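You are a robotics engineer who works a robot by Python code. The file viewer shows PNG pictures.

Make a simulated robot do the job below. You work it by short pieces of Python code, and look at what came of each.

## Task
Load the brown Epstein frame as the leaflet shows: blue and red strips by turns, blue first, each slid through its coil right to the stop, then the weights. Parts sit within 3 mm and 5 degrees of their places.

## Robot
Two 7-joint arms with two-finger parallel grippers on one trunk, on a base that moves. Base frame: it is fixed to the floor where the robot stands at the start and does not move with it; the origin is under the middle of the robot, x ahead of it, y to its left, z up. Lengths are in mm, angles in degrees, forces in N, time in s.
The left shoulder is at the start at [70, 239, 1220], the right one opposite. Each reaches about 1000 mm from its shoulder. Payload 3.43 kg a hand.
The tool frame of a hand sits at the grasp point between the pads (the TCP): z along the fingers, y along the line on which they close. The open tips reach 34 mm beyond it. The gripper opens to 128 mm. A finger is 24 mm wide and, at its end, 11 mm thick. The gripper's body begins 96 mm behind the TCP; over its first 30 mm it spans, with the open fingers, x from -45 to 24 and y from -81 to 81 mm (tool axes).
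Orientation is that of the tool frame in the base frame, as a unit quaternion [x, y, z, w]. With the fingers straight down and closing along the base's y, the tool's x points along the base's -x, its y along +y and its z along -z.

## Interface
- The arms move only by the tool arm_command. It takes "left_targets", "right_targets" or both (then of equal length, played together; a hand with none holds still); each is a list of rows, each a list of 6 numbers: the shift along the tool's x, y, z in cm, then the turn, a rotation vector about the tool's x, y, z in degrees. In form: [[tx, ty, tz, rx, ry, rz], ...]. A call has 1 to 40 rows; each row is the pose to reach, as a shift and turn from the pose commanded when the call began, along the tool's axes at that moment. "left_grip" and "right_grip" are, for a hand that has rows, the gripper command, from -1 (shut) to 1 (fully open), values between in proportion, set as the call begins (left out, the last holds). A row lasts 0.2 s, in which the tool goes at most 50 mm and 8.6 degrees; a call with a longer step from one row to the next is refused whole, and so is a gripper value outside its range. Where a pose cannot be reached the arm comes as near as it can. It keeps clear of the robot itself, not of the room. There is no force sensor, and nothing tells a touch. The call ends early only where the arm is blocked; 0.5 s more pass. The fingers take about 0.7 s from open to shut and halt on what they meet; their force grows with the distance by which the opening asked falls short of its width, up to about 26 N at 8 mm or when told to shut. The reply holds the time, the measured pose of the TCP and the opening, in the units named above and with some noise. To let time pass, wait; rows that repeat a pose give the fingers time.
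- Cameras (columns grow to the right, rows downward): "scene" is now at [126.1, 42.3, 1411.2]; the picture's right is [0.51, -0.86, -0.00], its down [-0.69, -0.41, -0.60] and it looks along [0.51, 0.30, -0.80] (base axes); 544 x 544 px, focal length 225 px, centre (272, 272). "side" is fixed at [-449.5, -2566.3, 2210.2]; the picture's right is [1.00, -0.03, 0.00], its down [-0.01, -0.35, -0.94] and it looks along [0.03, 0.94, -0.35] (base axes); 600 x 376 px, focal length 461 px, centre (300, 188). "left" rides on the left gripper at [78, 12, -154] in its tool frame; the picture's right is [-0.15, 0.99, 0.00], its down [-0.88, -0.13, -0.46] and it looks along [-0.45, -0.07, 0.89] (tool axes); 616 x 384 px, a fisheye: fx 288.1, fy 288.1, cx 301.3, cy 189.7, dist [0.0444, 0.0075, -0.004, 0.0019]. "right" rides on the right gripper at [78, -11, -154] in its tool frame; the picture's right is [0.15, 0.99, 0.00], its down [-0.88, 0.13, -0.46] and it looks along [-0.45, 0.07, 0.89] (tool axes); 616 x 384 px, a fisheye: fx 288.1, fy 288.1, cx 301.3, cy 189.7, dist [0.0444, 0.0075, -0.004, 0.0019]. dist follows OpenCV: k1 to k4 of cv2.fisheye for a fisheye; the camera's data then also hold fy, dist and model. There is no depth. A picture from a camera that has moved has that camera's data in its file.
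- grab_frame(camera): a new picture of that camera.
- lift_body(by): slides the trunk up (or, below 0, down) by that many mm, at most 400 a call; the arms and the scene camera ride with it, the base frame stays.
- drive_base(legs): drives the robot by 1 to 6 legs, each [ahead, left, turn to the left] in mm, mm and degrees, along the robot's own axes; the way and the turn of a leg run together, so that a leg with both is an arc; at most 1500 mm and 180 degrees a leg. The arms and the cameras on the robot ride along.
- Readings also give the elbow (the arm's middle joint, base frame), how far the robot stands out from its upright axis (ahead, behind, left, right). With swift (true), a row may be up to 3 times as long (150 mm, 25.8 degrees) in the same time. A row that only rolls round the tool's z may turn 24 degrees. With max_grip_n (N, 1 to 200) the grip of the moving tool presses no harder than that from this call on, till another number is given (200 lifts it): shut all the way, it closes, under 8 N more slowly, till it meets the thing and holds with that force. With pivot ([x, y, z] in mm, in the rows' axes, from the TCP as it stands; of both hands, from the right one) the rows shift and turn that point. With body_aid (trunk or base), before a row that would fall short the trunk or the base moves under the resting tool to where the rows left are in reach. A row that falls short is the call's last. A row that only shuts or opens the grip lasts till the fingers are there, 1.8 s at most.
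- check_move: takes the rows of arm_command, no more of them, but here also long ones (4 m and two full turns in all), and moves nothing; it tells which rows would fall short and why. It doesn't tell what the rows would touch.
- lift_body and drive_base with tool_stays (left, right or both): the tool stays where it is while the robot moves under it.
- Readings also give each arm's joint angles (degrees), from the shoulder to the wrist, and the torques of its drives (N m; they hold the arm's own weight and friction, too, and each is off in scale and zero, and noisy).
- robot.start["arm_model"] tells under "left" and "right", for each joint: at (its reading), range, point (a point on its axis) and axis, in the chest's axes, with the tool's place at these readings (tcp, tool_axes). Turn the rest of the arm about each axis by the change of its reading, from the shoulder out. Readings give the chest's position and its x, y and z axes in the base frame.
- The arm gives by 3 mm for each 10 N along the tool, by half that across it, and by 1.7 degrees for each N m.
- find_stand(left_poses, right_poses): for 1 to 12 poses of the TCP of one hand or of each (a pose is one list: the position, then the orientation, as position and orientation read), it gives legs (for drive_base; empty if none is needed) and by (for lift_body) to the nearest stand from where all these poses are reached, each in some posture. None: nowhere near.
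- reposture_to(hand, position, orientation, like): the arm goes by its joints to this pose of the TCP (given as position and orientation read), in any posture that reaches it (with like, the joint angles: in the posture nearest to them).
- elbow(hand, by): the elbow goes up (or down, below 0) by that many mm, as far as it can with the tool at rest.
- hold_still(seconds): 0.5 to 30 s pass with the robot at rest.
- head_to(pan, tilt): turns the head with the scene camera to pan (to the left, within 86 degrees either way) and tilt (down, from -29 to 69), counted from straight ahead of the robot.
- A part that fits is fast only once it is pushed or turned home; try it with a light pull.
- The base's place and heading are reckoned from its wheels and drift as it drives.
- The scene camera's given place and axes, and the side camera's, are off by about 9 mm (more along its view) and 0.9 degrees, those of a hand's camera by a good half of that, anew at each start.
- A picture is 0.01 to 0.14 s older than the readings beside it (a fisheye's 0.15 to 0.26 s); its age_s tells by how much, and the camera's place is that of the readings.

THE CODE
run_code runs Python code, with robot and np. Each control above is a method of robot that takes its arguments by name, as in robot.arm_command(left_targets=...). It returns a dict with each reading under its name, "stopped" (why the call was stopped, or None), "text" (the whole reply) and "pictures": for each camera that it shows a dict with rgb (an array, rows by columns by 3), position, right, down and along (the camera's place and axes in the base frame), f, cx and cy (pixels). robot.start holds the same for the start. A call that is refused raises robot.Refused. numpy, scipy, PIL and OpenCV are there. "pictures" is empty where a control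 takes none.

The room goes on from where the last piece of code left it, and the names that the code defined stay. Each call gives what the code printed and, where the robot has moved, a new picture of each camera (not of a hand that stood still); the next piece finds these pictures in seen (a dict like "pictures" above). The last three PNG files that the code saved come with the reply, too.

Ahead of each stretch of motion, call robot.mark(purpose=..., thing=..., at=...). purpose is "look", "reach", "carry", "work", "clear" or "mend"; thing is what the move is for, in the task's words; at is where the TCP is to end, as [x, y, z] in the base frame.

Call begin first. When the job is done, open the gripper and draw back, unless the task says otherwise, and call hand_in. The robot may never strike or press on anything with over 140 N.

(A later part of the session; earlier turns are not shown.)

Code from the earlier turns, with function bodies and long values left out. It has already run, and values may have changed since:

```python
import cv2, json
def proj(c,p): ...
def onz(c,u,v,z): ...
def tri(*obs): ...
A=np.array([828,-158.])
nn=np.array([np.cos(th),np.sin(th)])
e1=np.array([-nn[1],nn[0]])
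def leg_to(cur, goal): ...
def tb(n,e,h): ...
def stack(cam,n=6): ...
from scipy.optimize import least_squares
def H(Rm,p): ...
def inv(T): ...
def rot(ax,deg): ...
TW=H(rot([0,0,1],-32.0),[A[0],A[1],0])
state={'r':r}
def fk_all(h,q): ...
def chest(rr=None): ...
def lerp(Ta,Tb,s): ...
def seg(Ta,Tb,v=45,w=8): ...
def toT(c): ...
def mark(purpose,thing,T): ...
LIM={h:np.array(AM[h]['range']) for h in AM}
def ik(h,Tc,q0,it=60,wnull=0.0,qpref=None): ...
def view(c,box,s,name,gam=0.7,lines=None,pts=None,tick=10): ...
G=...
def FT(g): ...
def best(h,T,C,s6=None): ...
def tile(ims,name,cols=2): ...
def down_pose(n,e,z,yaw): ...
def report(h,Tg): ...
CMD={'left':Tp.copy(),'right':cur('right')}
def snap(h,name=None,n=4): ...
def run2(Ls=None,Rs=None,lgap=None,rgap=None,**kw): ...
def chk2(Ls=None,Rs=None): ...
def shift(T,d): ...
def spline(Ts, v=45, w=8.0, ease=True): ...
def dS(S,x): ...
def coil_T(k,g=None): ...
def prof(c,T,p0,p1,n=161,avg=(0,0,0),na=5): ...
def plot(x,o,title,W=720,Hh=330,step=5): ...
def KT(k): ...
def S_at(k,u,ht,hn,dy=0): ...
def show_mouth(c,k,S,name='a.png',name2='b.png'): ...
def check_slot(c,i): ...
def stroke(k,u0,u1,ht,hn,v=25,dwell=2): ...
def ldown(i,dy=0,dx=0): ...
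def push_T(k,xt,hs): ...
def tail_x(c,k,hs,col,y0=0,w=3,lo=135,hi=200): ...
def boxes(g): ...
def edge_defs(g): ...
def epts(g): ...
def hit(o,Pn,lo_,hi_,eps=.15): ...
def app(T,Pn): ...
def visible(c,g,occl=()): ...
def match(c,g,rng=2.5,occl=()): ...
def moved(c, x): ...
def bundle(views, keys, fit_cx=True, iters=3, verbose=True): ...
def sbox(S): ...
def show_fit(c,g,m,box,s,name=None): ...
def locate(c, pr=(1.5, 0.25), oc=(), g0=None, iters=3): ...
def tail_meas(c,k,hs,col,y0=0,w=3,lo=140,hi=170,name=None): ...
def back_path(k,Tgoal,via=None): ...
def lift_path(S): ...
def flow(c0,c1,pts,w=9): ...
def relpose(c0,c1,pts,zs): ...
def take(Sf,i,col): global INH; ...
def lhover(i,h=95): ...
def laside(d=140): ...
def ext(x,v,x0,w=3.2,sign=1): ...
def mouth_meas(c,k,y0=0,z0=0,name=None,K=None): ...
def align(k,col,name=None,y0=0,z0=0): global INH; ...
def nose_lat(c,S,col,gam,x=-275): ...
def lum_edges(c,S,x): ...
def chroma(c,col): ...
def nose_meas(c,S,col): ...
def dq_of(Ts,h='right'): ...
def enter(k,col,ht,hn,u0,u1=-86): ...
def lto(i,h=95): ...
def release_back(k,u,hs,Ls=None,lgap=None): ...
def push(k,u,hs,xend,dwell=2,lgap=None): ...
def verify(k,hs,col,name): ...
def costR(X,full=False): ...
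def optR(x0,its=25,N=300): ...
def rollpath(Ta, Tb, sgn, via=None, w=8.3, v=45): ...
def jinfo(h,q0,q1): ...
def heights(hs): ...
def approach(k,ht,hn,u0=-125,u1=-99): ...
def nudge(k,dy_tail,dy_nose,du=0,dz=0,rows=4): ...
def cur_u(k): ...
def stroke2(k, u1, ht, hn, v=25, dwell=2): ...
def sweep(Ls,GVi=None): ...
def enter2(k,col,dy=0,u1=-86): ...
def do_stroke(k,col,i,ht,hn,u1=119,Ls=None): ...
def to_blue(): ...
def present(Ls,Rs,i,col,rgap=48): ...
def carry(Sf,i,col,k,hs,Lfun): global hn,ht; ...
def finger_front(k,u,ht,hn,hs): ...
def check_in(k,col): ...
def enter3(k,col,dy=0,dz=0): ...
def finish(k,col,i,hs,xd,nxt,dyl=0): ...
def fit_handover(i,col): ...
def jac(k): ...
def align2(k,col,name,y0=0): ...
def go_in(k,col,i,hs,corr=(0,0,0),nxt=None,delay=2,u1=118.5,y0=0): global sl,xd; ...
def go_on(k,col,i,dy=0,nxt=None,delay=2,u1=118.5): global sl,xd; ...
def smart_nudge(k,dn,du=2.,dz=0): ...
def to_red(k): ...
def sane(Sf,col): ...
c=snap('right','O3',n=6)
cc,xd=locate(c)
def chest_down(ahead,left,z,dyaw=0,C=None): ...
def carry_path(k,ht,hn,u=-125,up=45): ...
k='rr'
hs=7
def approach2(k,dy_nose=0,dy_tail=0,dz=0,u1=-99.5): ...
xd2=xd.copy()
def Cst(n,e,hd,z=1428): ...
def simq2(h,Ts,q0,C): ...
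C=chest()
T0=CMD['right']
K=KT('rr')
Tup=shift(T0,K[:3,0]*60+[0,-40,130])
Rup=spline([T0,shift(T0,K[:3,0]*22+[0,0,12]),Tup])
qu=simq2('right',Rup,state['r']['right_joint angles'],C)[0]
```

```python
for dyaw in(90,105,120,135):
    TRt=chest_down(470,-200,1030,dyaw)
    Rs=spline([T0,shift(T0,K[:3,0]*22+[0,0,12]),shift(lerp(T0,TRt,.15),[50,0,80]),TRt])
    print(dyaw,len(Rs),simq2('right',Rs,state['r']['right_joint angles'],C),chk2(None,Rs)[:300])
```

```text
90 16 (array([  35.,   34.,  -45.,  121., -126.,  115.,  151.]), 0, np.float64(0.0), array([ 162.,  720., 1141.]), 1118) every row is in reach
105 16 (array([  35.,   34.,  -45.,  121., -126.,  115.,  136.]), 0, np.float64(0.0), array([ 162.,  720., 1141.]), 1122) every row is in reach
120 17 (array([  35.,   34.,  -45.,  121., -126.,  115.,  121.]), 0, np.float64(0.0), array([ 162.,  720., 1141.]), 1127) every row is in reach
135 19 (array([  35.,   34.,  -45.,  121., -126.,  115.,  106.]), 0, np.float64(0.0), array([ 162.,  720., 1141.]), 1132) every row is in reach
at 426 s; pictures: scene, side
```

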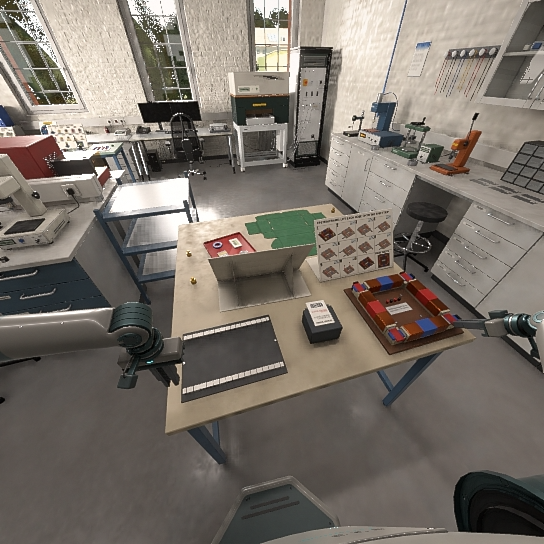

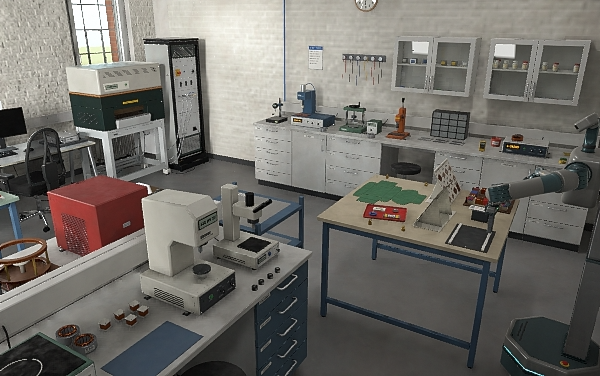

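```python
TRt=chest_down(480,-200,1030,100)
Rs=spline([T0,shift(T0,K[:3,0]*22+[0,0,12]),shift(lerp(T0,TRt,.15),[50,0,80]),TRt])
qR=simq2('right',Rs,state['r']['right_joint angles'],C)[0];qL=state['r']['left_joint angles']
F_=FT(G);COL={nm:(F_@[sn*125,se*125,G['zb']+7.6,1])[:3] for nm,sn,se in(('nl',1,-1),('fl',-1,-1),('nr',1,1),('fr',-1,1))};print(COL)
def test(h,C,q,pts,yaw):
    Ts=[down_pose(*p,yaw) for p in pts];print(h,pts[-1],yaw,simq2(h,Ts,q,C),round(best(h,Ts[-1],C)[0]))
CL=Cst(-560,-430,100);test('left',CL,qL,[(-845,72,1000),(-845,72,905)],-80);test('right',CL,qR,[(-605,92,1000),(-605,92,905)],20)
CF=Cst(400,880,180);test('left',CF,qL,[(-295,822,1020),(-295,822,957)],0);test('right',CF,qR,[(-45,817,1020),(-45,817,957)],90)
CR=Cst(-600,1580,270);test('left',CR,qL,[(-720,1075,1020),(-720,1075,905)],90);test('right',CR,qR,[(-1090,1090,1020),(-1090,1090,905)],190)
test('left',CR,qL,[(-45,1067,1020),(-45,1067,957)],90);test('right',CR,qR,[(-295,1072,1020),(-295,1072,957)],190)
print(np.round([T[:3,3] for T in Rs]))
```

```text
{'nl': array([-47.2, 817.4, 914.7]), 'fl': array([-297.2,  821.8,  914.7]), 'nr': array([ -42.8, 1067.4,  914.7]), 'fr': array([-292.8, 1071.8,  914.7])}
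left (-845, 72, 905) -80 (array([  70.,   35., -107.,   97.,   69.,  -64.,   69.]), 22, np.float64(0.0), array([-1085.,  -108.,  1297.]), 1297) 46
right (-605, 92, 905) 20 (array([  36.,   15.,  -58.,   94., -141.,  101.,  139.]), 0, np.float64(0.0), array([-300.,  -48., 1101.]), 1101) 42
left (-295, 822, 957) 0 (array([  74.,   11., -101.,   60.,   83.,  -71.,   52.]), 22, np.float64(0.0), array([ -75.,  593., 1309.]), 1309) 34
right (-45, 817, 957) 90 (array([  41.,    6.,  -70.,  101., -137.,  107.,  169.]), 0, np.float64(0.1), array([  41., 1134., 1115.]), 1115) 31
left (-720, 1075, 905) 90 (array([  67.,   -2., -106.,   79.,   70.,  -72.,   87.]), 19, np.float64(0.0), array([-406., 1124., 1256.]), 1256) 23
right (-1090, 1090, 905) 190 (array([  19.,   57.,  -34.,   95., -122.,   83.,  102.]), 1, np.float64(0.0), array([-1189.,  1408.,  1201.]), 1143) 49
left (-45, 1067, 957) 90 (array([  76.,   69., -109.,   89.,   85.,  -58.,   22.]), 19, np.float64(0.0), array([  29., 1342., 1375.]), 1369) 51
right (-295, 1072, 957) 190 (array([  67.,  -23., -100.,   46., -105.,   79.,  163.]), 0, np.float64(72.8), array([-643., 1166., 1273.]), 1137) -6
[[  18. 1068.  952.]
 [  29. 1039.  981.]
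 [  36. 1007. 1010.]
 [  41.  972. 1034.]
 [  33.  929. 1034.]
 [  25.  886. 1033.]
 [  18.  843. 1033.]
 [  10.  801. 1033.]
 [   2.  758. 1032.]
 [  -6.  715. 1032.]
 [ -13.  672. 1032.]
 [ -21.  629. 1031.]
 [ -29.  586. 1031.]
 [ -37.  543. 1031.]
 [ -45.  500. 1030.]
 [ -48.  479. 1030.]]
at 426 s; pictures: none, as the robot has not moved
```

```python
mark('clear','red strip 9',TRt)
t=chk2(None,Rs);assert 'short' not in t,t
run2(None,Rs,rgap=50)
print(state['r']['stands out'],state['r']['right_elbow'],state['r']['robot x, y, heading'])
c=snap('right','O4',n=6);c['gap']=50
view(c,(0,0,616,384),2,'a.png',.7,tick=50)
```

```text
right t=430.4 stopped None at [ -48.8  478.1 1031.2] err [-0.3 -0.4  1.2] [-0.03, -0.15, -0.23] read-cam [ 0.5  0.  -0.1] gap 50.3 q [46, 40, -59, 121, -119, 105, 148]
[552.0, 299.0, 611.0, 578.0] [1340.2, 415.9, 1198.5] [1297.3, -182.2, 142.4]
Traceback (most recent call last):
  File "code158", line 5, in <module>
    c=snap('right','O4',n=6);c['gap']=50
  File "code33", line 9, in snap
    c=stack(h,n);o=camat(h,CMD[h],c['rgb']);o['T']=CMD[h].copy();o['Tcam']=toolof(toT(c),h);o['Tread']=meas(h);o['h']=h
                   ~~~~~^^^^^^^^^^^^^^^^^^^
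  File "code33", line 4, in camat
    M=T@camT(h);c=dict(P[h]);c['position']=M[:3,3].copy();c['right'],c['down'],c['along']=M[:3,0],M[:3,1],M[:3,2]
                       ~^^^
IndexError: only integers, slices (`:`), ellipsis (`...`), numpy.newaxis (`None`) and integer or boolean arrays are valid indices
at 430 s; pictures: scene, right, side
```

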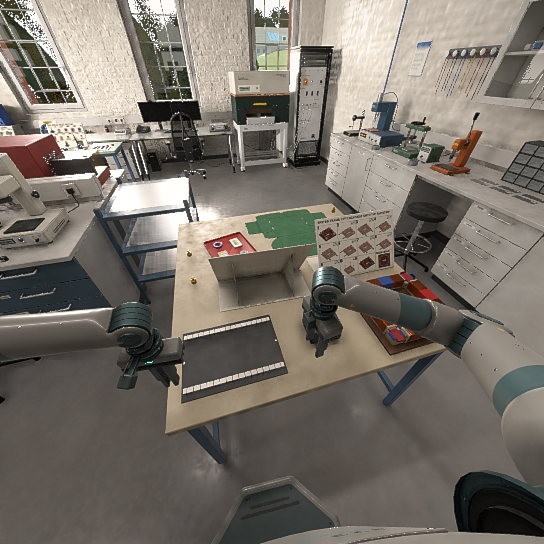

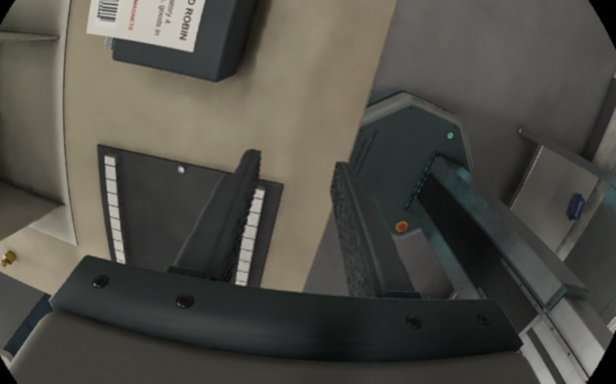

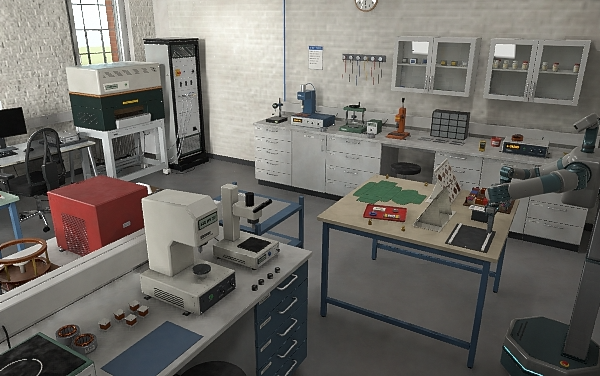

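```python
P=robot.start['pictures']
print({k_:v for k_,v in P['right'].items() if k_!='rgb'})
c=snap('right','O4',n=6);c['gap']=50
print(A,nn,e1,tb(405,232,174.35),state['r']['robot x, y, heading'])
def legs_for(wps):
    cur_=list(state['r']['robot x, y, heading']);out=[]
    for w in wps:g=tb(*w);out.append(leg_to(cur_,g));cur_=g
    return out
def trace(wps):
    cur_=np.array(state['r']['robot x, y, heading'],float);out=[]
    for lg in legs_for(wps):
        for j in range(20):
            a=np.radians(cur_[2]+lg[2]/40);cur_=cur_+[(np.cos(a)*lg[0]-np.sin(a)*lg[1])/20,(np.sin(a)*lg[0]+np.cos(a)*lg[1])/20,lg[2]/20]
            p=(inv(TW)@[cur_[0],cur_[1],0,1])[:2];out.append([*p,cur_[2]+32])
    return np.array(out)
def clear_(wps):
    tr_=trace(wps);d=np.hypot(np.maximum(np.maximum(tr_[:,0]-15,-1237-tr_[:,0]),0),np.maximum(np.maximum(-tr_[:,1],tr_[:,1]-1150),0))
    hands=[]
    for h in('left','right'):
        v=(inv(chest())@CMD[h])[:2,3];a=np.radians(tr_[:,2]);hands.append(np.c_[tr_[:,0]+np.cos(a)*v[0]-np.sin(a)*v[1],tr_[:,1]+np.sin(a)*v[0]+np.cos(a)*v[1]])
    print('table clearance',d.min().round(),d[10:].min().round());print(np.c_[tr_,hands[0],hands[1]][4::5].round())
WP=[(430,-30,168),(0,-445,105),(-560,-435,97)]
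print(np.round(legs_for(WP)));clear_(WP)
```

```text
{'position': array([ 420.4, -167.3, 1243. ]), 'right': array([-0.1,  1. , -0. ]), 'down': array([0.9, 0.1, 0.5]), 'along': array([ 0.5,  0.1, -0.9]), 'f': 288.1, 'cx': 301.3, 'cy': 189.7, 'fy': 288.1, 'dist': array([ 0.,  0., -0.,  0.]), 'model': 'fisheye', 'age_s': 0.234}
[ 828. -158.] [ 0.8 -0.5] [0.5 0.8] [np.float64(1294.400748245456), np.float64(-175.87014370615717), 142.35] [1297.3, -182.2, 142.4]
[[-58. 252.  -6.]
 [ 28. 628. -63.]
 [117. 548.  -8.]]
table clearance 393.0 393.0
[[ 418.  164.  173.  -57.    5.  -33.  423.]
 [ 424.   99.  171.  -55.  -46.  -19.  371.]
 [ 428.   35.  170.  -55.  -98.   -8.  319.]
 [ 430.  -30.  168.  -57. -149.    2.  266.]
 [ 370. -175.  152. -130. -157.   39.  226.]
 [ 274. -298.  137. -203. -145.   64.  178.]
 [ 147. -391.  121. -271. -114.   74.  125.]
 [  -0. -445.  105. -327.  -65.   70.   70.]
 [-140. -450.  103. -453.  -59.  -52.   63.]
 [-280. -450.  101. -580.  -48. -175.   60.]
 [-420. -445.   99. -705.  -33. -297.   60.]
 [-560. -435.   97. -831.  -14. -419.   66.]]
at 430 s; pictures: none, as the robot has not moved
```

```python
def baseT(rr=None):
    x,y,hd=(rr or state['r'])['robot x, y, heading'];return inv(TW)@H(rot([0,0,1],hd),[x,y,0])
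def drive(wps):
    B0=baseT();rr=robot.drive_base(legs=legs_for(wps));state['r']=rr;B1=baseT()
    for h in('left','right'):CMD[h]=B1@inv(B0)@CMD[h];report(h,CMD[h])
    print(rr['stopped'],B1[:2,3],np.degrees(np.arctan2(B1[1,0],B1[0,0])).round(1),rr['text'][:200]);return rr
WP=[(440,-60,166),(20,-470,105),(-570,-435,97)]
clear_(WP)
mark('reach','the two weights on the left',np.array([-725,82,905.]))
rr=drive(WP)
cl=snap('left','WL0',n=6);cr=snap('right','WR0',n=6)
view(cl,(0,0,616,384),2,'a.png',.7,tick=50);view(cr,(0,0,616,384),2,'b.png',.7,tick=50)
```

```text
table clearance 398.0 417.0
[[ 422.  157.  172.  -54.    2.  -27.  420.]
 [ 431.   85.  170.  -51.  -53.   -8.  364.]
 [ 437.   12.  168.  -50. -107.    9.  308.]
 [ 440.  -60.  166.  -50. -162.   23.  251.]
 [ 380. -201.  151. -119. -171.   60.  208.]
 [ 286. -322.  136. -188. -161.   84.  157.]
 [ 163. -414.  120. -252. -134.   95.  102.]
 [  20. -470.  105. -307.  -90.   90.   45.]
 [-128. -469.  103. -441.  -78.  -40.   44.]
 [-276. -463.  101. -575.  -61. -170.   47.]
 [-423. -452.   99. -708.  -40. -300.   54.]
 [-570. -435.   97. -841.  -14. -429.   66.]]
left t=438.6 stopped None at [-838.1   -6.7 1029.4] err [-0.8  2.1 -0.6] [-0.13, -0.1, -0.36] read-cam [-1.5  0.2  0.9] gap 12.1 q [80, 48, -106, 126, 70, -75, 82]
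right t=438.6 stopped None at [-425.4   66.6 1028.5] err [-0.6  0.7 -1.5] [-0.09, 0.04, -0.5] read-cam [ 0.9 -0.4  1.9] gap 50.3 q [46, 40, -59, 121, -119, 105, 148]
None [-574.3 -435.4] 96.4 clock: 438.6
left_position: [112.5, 281.5, 1030.3]
left_orientation: [-0.53, 0.848, -0.002, -0.002]
left_finger_gap: 12.1
left_joint angles: [79.8, 47.5, -106.0, 125.8, 70.2, -75.3, 81.6]
left_joint t
at 439 s; pictures: scene, right, left, side, a.png, b.png
```

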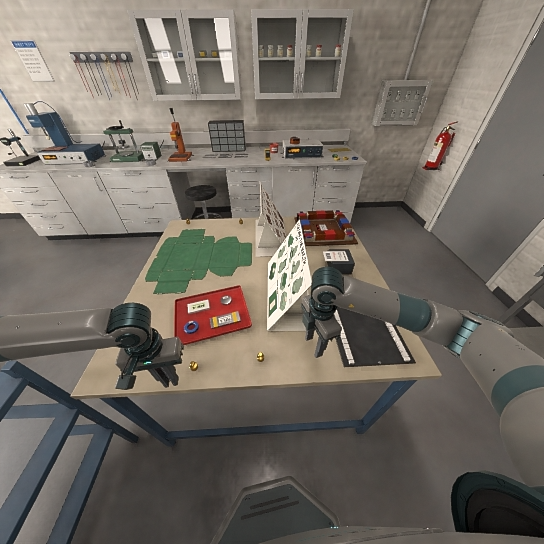

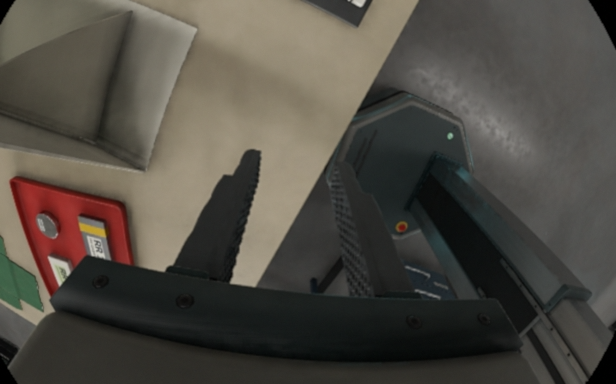

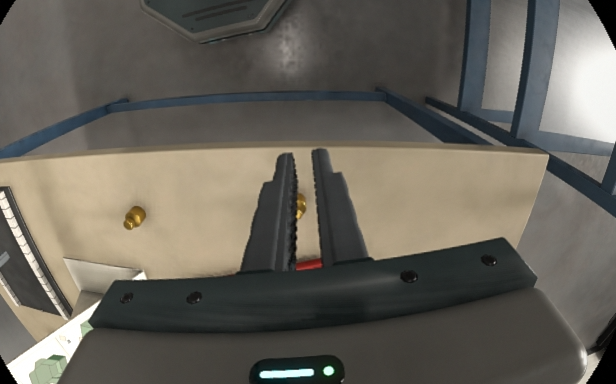

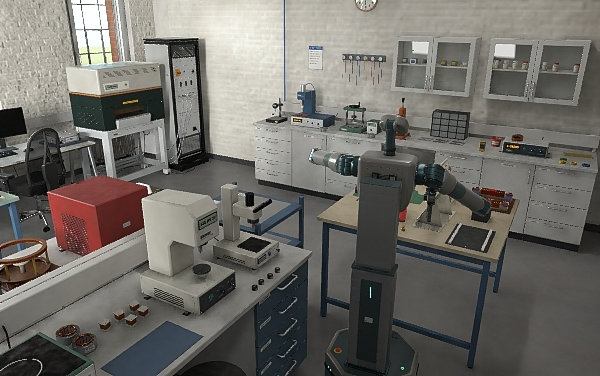

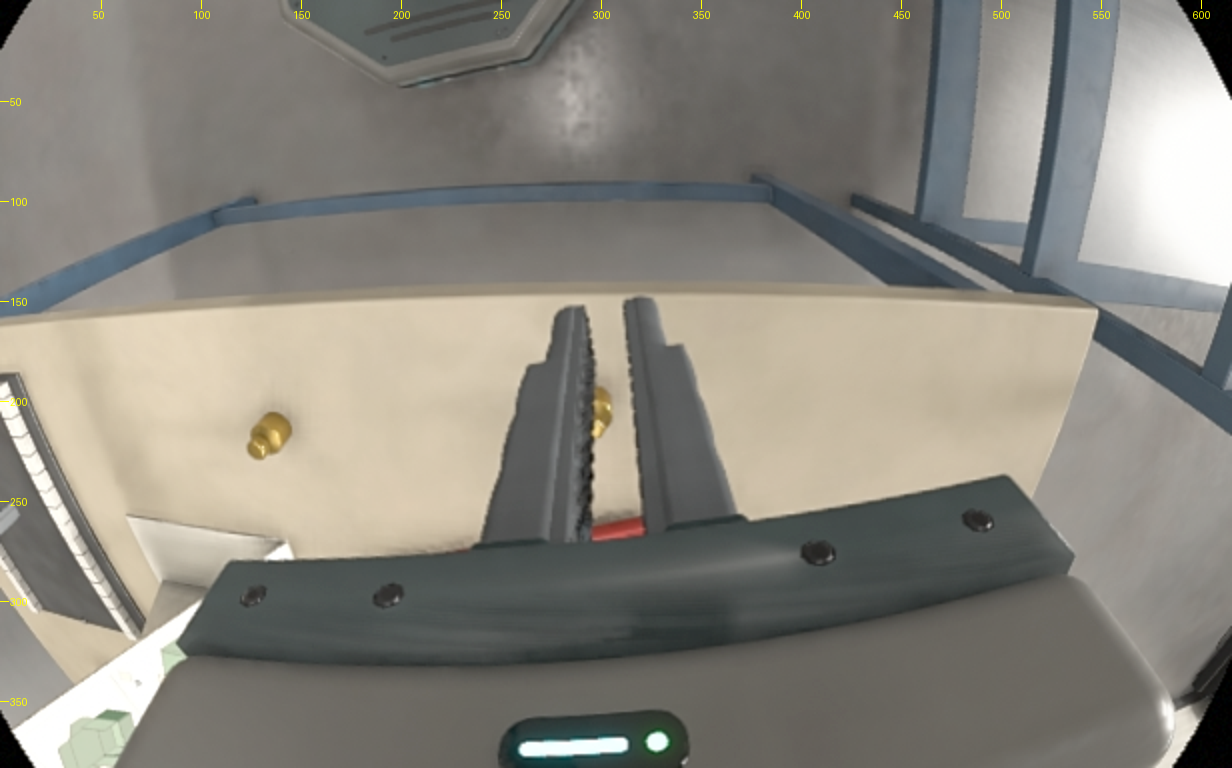

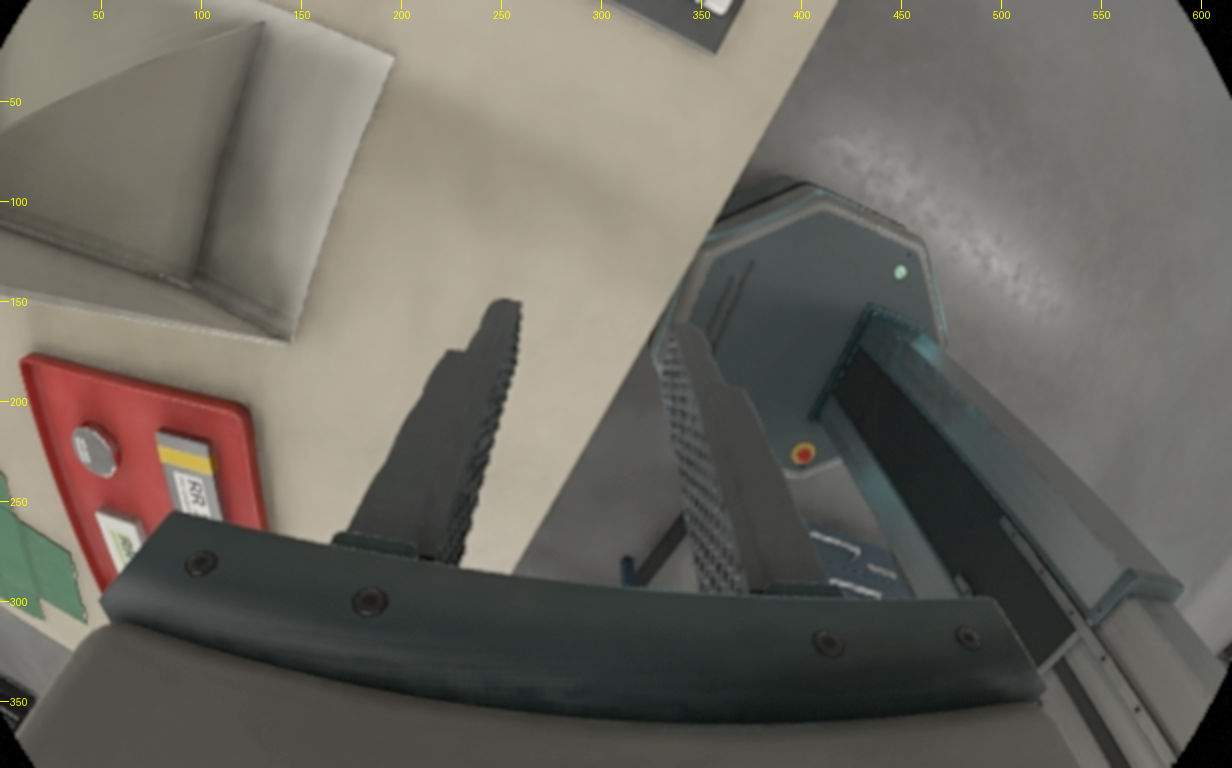

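```python
tile([view(cl,(114,195,154,240),16,None,.8,tick=5),view(cl,(282,183,322,228),16,None,.8,tick=5)],'a.png')
for z in(863.5,875,885):print(z,onz(cl,136.5,214,z),onz(cl,298,203,z))
cs_=toT(stack('scene',8))
print(onz(cs_,260.5,358,875),onz(cs_,194.5,367.5,875))
print(tri((cl,128.5,224.5),(cs_,260.5,354)))
view(cs_,(170,335,290,385),12,'b.png',.8,tick=5)
```

```text
863.5 [-587.4  111.5  863.5] [-827.    99.1  863.5]
875 [-596.3  104.6  875. ] [-827.4   92.5  875. ]
885 [-604.    98.5  885. ] [-827.8   86.8  885. ]
[-587.1  100.4  875. ] [-814.1   82.   875. ]
(array([-586.7,  111.2,  888. ]), [2.4, 2.4])
at 439 s; pictures: a.png, b.png
```

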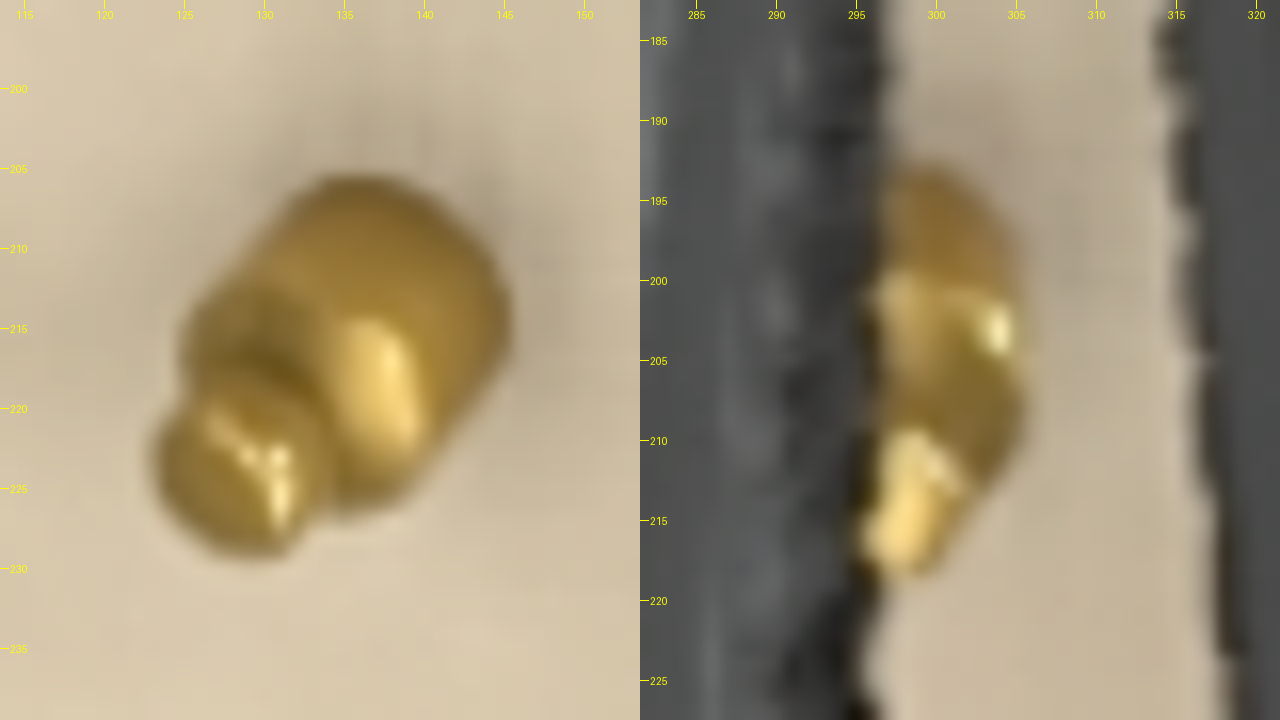

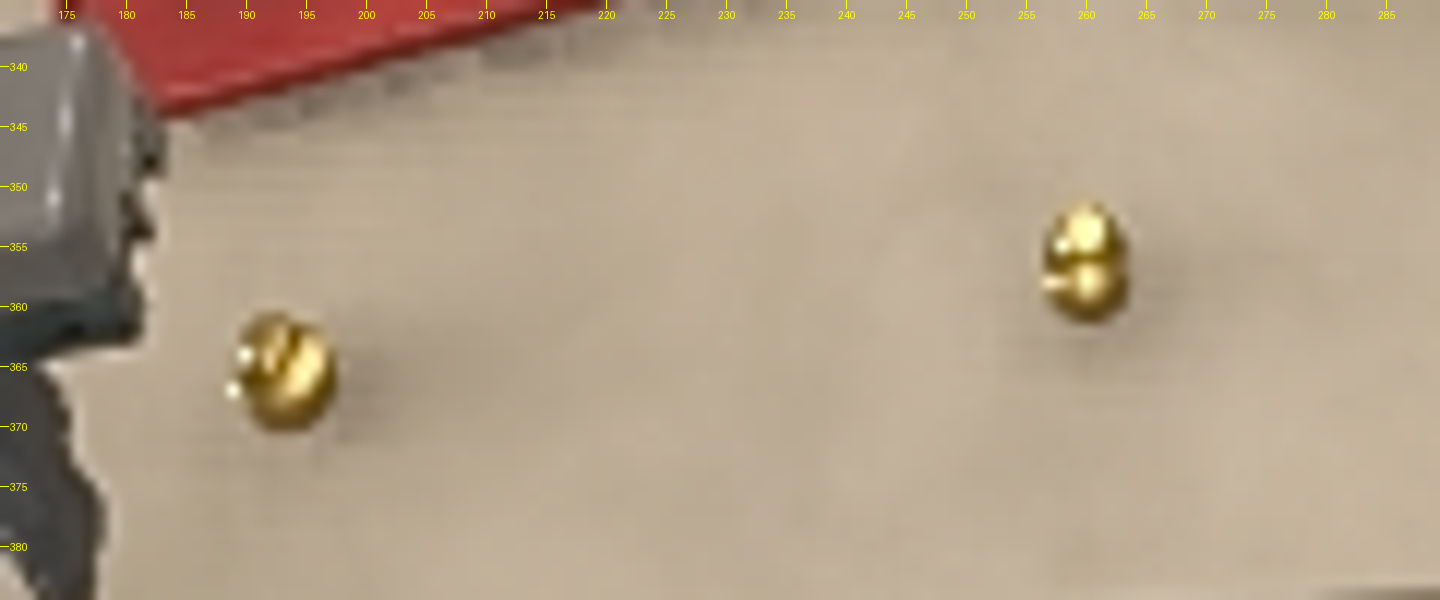

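```python
def wmask(c,box,p,shape,s=6):
    r,h,rk,hk,Hh=shape;a=np.linspace(0,2*np.pi,48,endpoint=False);x0,y0,x1,y1=box
    circ=lambda rr_,z:proj(c,np.c_[p[0]+rr_*np.cos(a),p[1]+rr_*np.sin(a),np.full(48,p[2]+z)])
    U,V_=np.meshgrid(np.arange(x0,x1),np.arange(y0,y1));Q=np.stack([U,V_],-1).astype(float);sd=None
    for pts in(np.vstack([circ(r,0),circ(r,h)]),np.vstack([circ(rk,hk),circ(rk,Hh)])):
        from scipy.spatial import ConvexHull
        eq=ConvexHull(pts).equations;d=(Q@eq[:,:2].T+eq[:,2]).max(-1);sd=d if sd is None else np.minimum(sd,d)
    return sd
from scipy.special import erfc
def wfit(c,p0,shape,free=(0,1),name=None,pad=8,dark=True):
    uv=proj(c,np.array([[p0[0]+a,p0[1]+b,p0[2]+z] for a in(-13,13) for b in(-13,13) for z in(0,32)]))
    box=(int(uv[:,0].min())-pad//2,int(uv[:,1].min())-pad//2,int(uv[:,0].max())+pad//2,int(uv[:,1].max())+pad//2)
    im=c['rgb'][box[1]:box[3],box[0]:box[2]].astype(float);y=(np.minimum(im[...,0],im[...,1]*1.25)-im[...,2])/(im.sum(-1)+30)
    lo,hi=np.percentile(y,25),np.percentile(y,85);t=np.clip((y-lo)/(hi-lo),0,1);t=np.clip((t-.1)/.7,0,1)
    w=np.ones_like(y)
    if dark:w=1-cv2.dilate(((y<.04)&(im.sum(-1)<330)).astype(np.uint8),np.ones((3,3)))
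    v0=np.r_[p0,shape].astype(float)
    def full(x):v=v0.copy();v[list(free)]+=x;return v
    def res(x):v=full(x);return np.r_[(w*(.5*erfc(wmask(c,box,v[:3],v[3:])/1.1)-t)).ravel(),x*.02]
    x=least_squares(res,np.zeros(len(free)),diff_step=None,loss='soft_l1',f_scale=.3).x;v=full(x)
    a=np.linspace(0,2*np.pi,25);L=[]
    for rr_,z in((v[3],0),(v[3],v[4]),(v[5],v[7])):
        Q=np.c_[v[0]+rr_*np.cos(a),v[1]+rr_*np.sin(a),np.full(25,v[2]+z)];L+=[(Q[i],Q[i+1]) for i in range(24)]
    s=max(4,600//(box[3]-box[1]));o=[view(c,box,s,None,.8,tick=5),view(c,box,s,None,.8,lines=L,tick=5)]
    print('weight',np.round(v,1).tolist(),'rms %.3f'%np.sqrt((res(x)**2).mean()))
    return v,o
v,o=wfit(cl,[-590,108,863.5],[12,18,8.5,26,30],free=(0,1,3,4,5,7));tile(o,'a.png');W1=v[:3];SH=v[3:]
v,o=wfit(cl,[-827,95,863.5],SH);tile(o,'b.png');W2=v[:3]
print('base corners',onz(cr,145,170,865),onz(cr,196,29,865),onz(cl,63,258,865),onz(cl,141,272,865))
view(cs_,(250,200,350,350),7,'c.png',.8,tick=10)
```

```text
weight [-591.1, 109.4, 863.5, 12.4, 18.2, 7.6, 26.0, 32.1] rms 0.051
weight [-829.9, 95.8, 863.5, 12.4, 18.2, 7.6, 26.0, 32.1] rms 0.263
base corners [-557.4  222.5  865. ] [-371.3  209.7  865. ] [-371.8  209.5  865. ] [-553.  227.  865.]
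at 439 s; pictures: a.png, b.png, c.png
```

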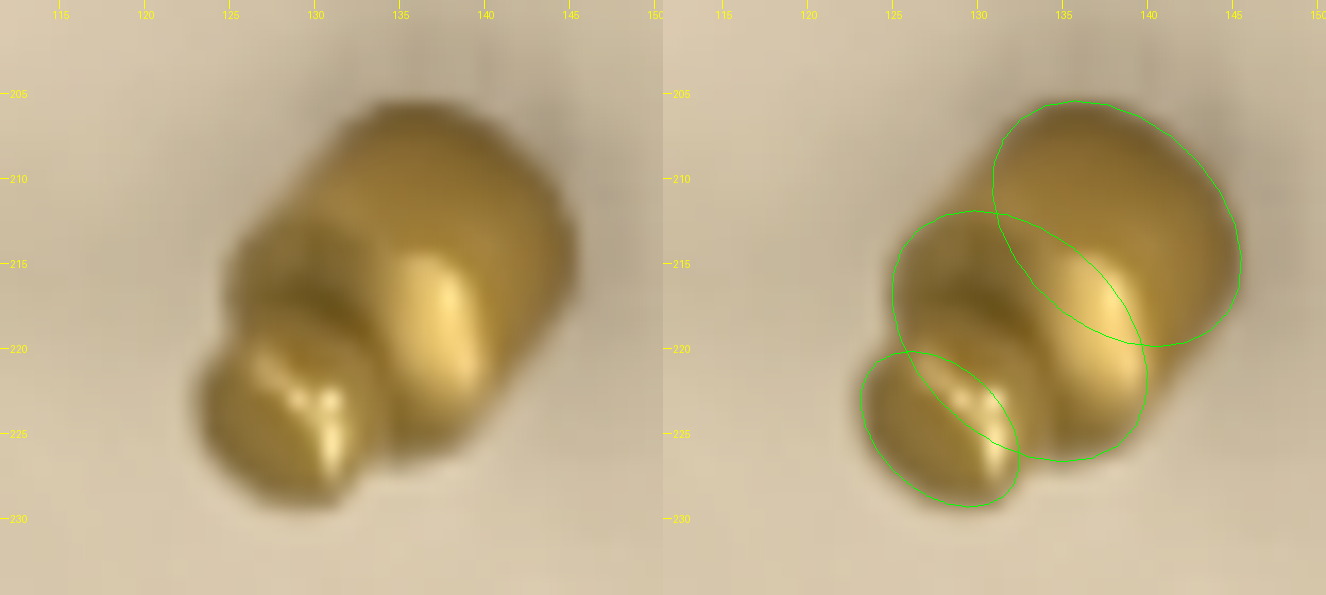

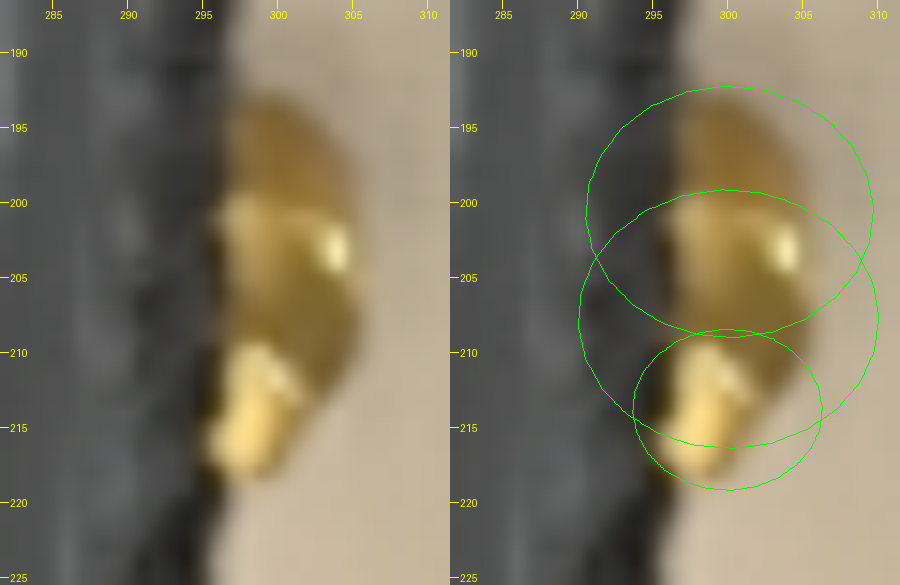

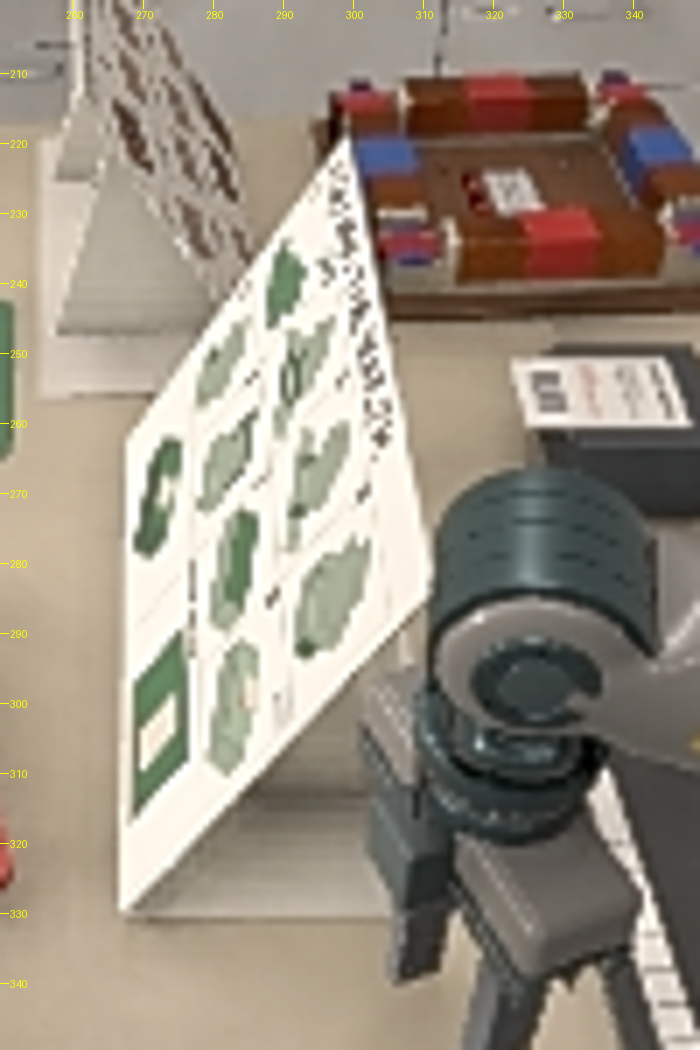

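```python
def yaw_of(h):x=CMD[h][:3,0];return np.degrees(np.arctan2(x[1],x[0]))
W2=np.array([-824.5,96,863.5])
TLh=down_pose(W2[0],W2[1],950,yaw_of('left'));TRh=down_pose(W1[0],W1[1],950,yaw_of('right'))
Ls=spline([CMD['left'],shift(TLh,[0,0,25]),TLh],v=35);Rs=spline([CMD['right'],shift(TRh,[15,-12,30]),TRh],v=35)
n=max(len(Ls),len(Rs))+3;Ls+=[Ls[-1]]*(n-len(Ls))
t=chk2(Ls,Rs);print(t);assert 'short' not in t
mark('reach','the two weights on the left',down_pose(W1[0],W1[1],903.5,0))
run2(Ls,Rs,lgap=46,rgap=46)
cl=snap('left','WL1',n=6);cr=snap('right','WR1',n=6)
v,o1=wfit(cl,W2,SH,free=(0,1,3,4,5,7));v,o1=wfit(cl,v[:3],SH);W2b=v[:3]
v,o2=wfit(cr,W1,SH,free=(0,1,3,4,5,7));v,o2=wfit(cr,v[:3],SH);W1b=v[:3]
tile(o1,'a.png');tile(o2,'b.png')
```

```text
every row is in reach
left t=441.6 stopped None at [-825.1   98.2  950.2] err [-0.6  2.2  0.2] [-0.29, -0.06, -0.26] read-cam [-1.  -1.8 -0.1] gap 46.1 q [74, 37, -106, 101, 72, -68, 69]
right t=441.6 stopped None at [-591.4  110.4  949.3] err [-0.3  1.  -0.7] [-0.17, -0.09, -0.44] read-cam [0.7 0.6 1.3] gap 46.0 q [47, 18, -67, 96, -130, 99, 147]
weight [-825.2, 96.9, 863.5, 12.5, 18.1, 8.0, 26.0, 31.3] rms 0.109
weight [-825.2, 96.9, 863.5, 12.4, 18.2, 7.6, 26.0, 32.1] rms 0.107
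weight [-593.2, 110.1, 863.5, 12.3, 18.7, 7.8, 26.0, 32.0] rms 0.041
weight [-593.4, 110.0, 863.5, 12.4, 18.2, 7.6, 26.0, 32.1] rms 0.043
at 442 s; pictures: scene, right, left, side, a.png, b.png
```

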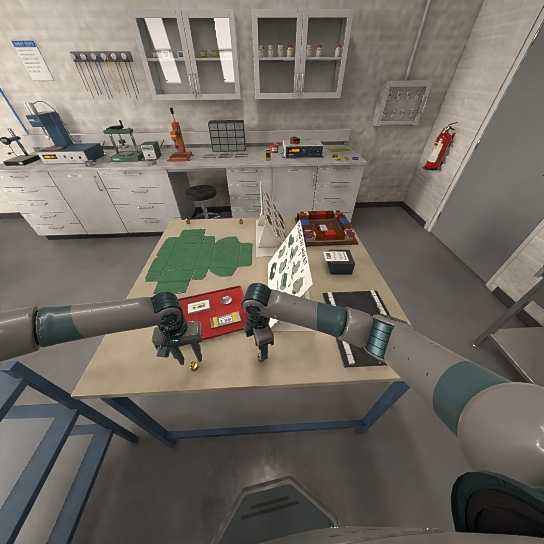

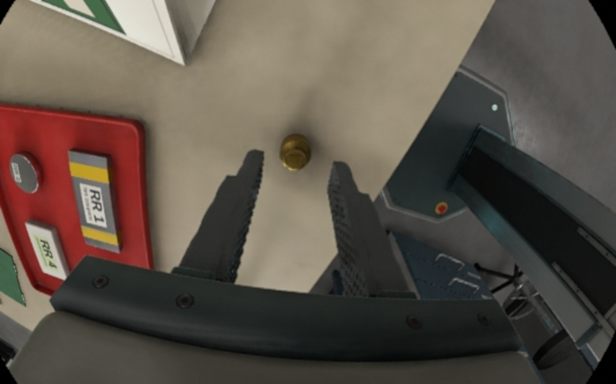

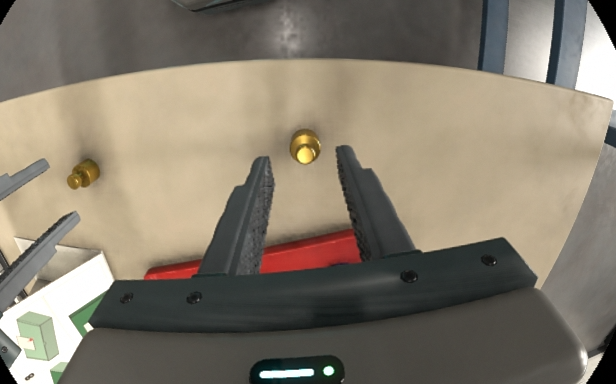

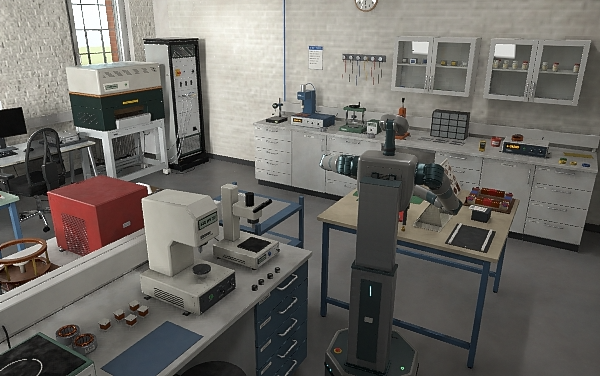

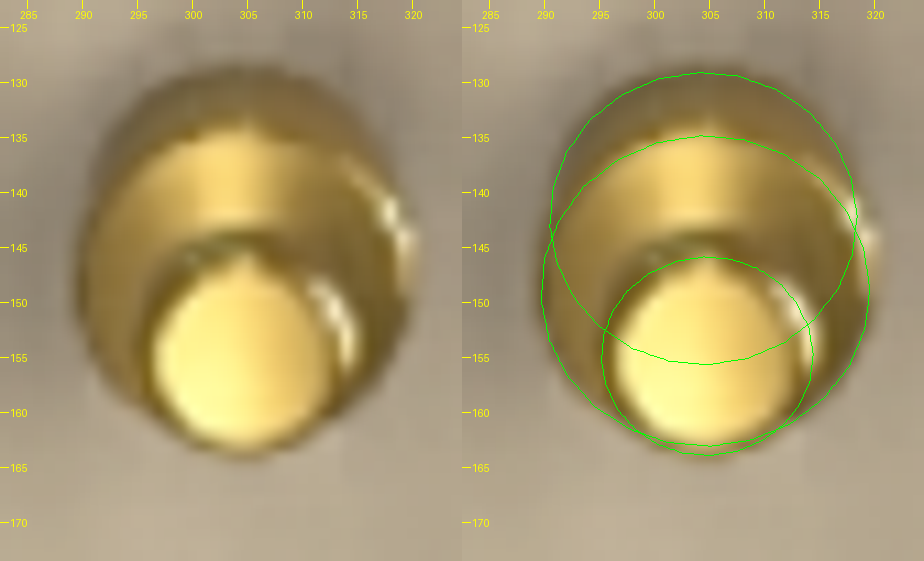

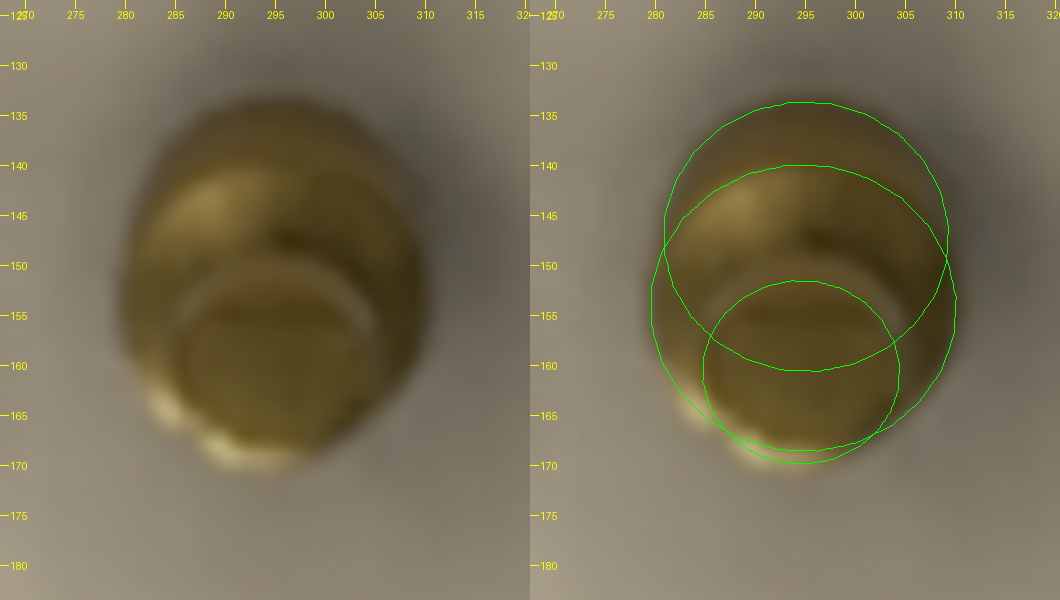

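```python
ZG=903.5
TLg=down_pose(W2b[0],W2b[1],ZG,yaw_of('left'));TRg=down_pose(W1b[0],W1b[1],ZG,yaw_of('right'))
def descend(h,Tg):
    T0=CMD[h];Tm=Tg.copy();out=[]
    for f,g in((.3,.8),(.7,1),(.93,1),(1,1),(1,1)):
        T=lerp(T0,Tg,g).copy();T[2,3]=T0[2,3]+f*(Tg[2,3]-T0[2,3]);out.append(T)
    return out
run2(descend('left',TLg),descend('right',TRg))
run2(lgap=0,rgap=0)
print(state['r']['left_finger_gap'],state['r']['right_finger_gap'])
cl=snap('left','WL2',n=6);cr=snap('right','WR2',n=6)
vl,o1=wfit(cl,W2b,SH);vr,o2=wfit(cr,W1b,SH)
tile(o1,'a.png');tile(o2,'b.png')
view(cl,(0,130,120,230),8,'c.png',.7)
```

```text
left t=442.9 stopped None at [-824.4   98.7  903.1] err [ 0.8  1.8 -0.4] [-0.32, -0.08, -0.26] read-cam [-1.9  0.7 -0.1] gap 46.1 q [71, 35, -107, 96, 70, -65, 68]
right t=442.9 stopped None at [-594.7  112.2  901.8] err [-1.3  2.2 -1.7] [-0.2, -0.08, -0.55] read-cam [ 1.9 -1.3  1.9] gap 46.0 q [45, 17, -69, 91, -133, 94, 144]
left t=443.9 stopped None at [-824.2   98.6  903. ] err [ 1.   1.7 -0.5] [-0.44, -0.09, -0.24] read-cam [-1.8  0.7 -0. ] gap 25.0 q [70, 35, -107, 96, 70, -65, 68]
right t=443.9 stopped None at [-595.2  112.1  901.9] err [-1.8  2.1 -1.6] [-0.28, -0.14, -0.57] read-cam [ 1.9 -1.2  1.9] gap 24.8 q [45, 17, -69, 91, -133, 94, 144]
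25.0 24.8
weight [-825.2, 97.5, 863.5, 12.4, 18.2, 7.6, 26.0, 32.1] rms 0.085
weight [-593.9, 110.0, 863.5, 12.4, 18.2, 7.6, 26.0, 32.1] rms 0.114
at 444 s; pictures: scene, right, left, side, a.png, b.png, c.png
```

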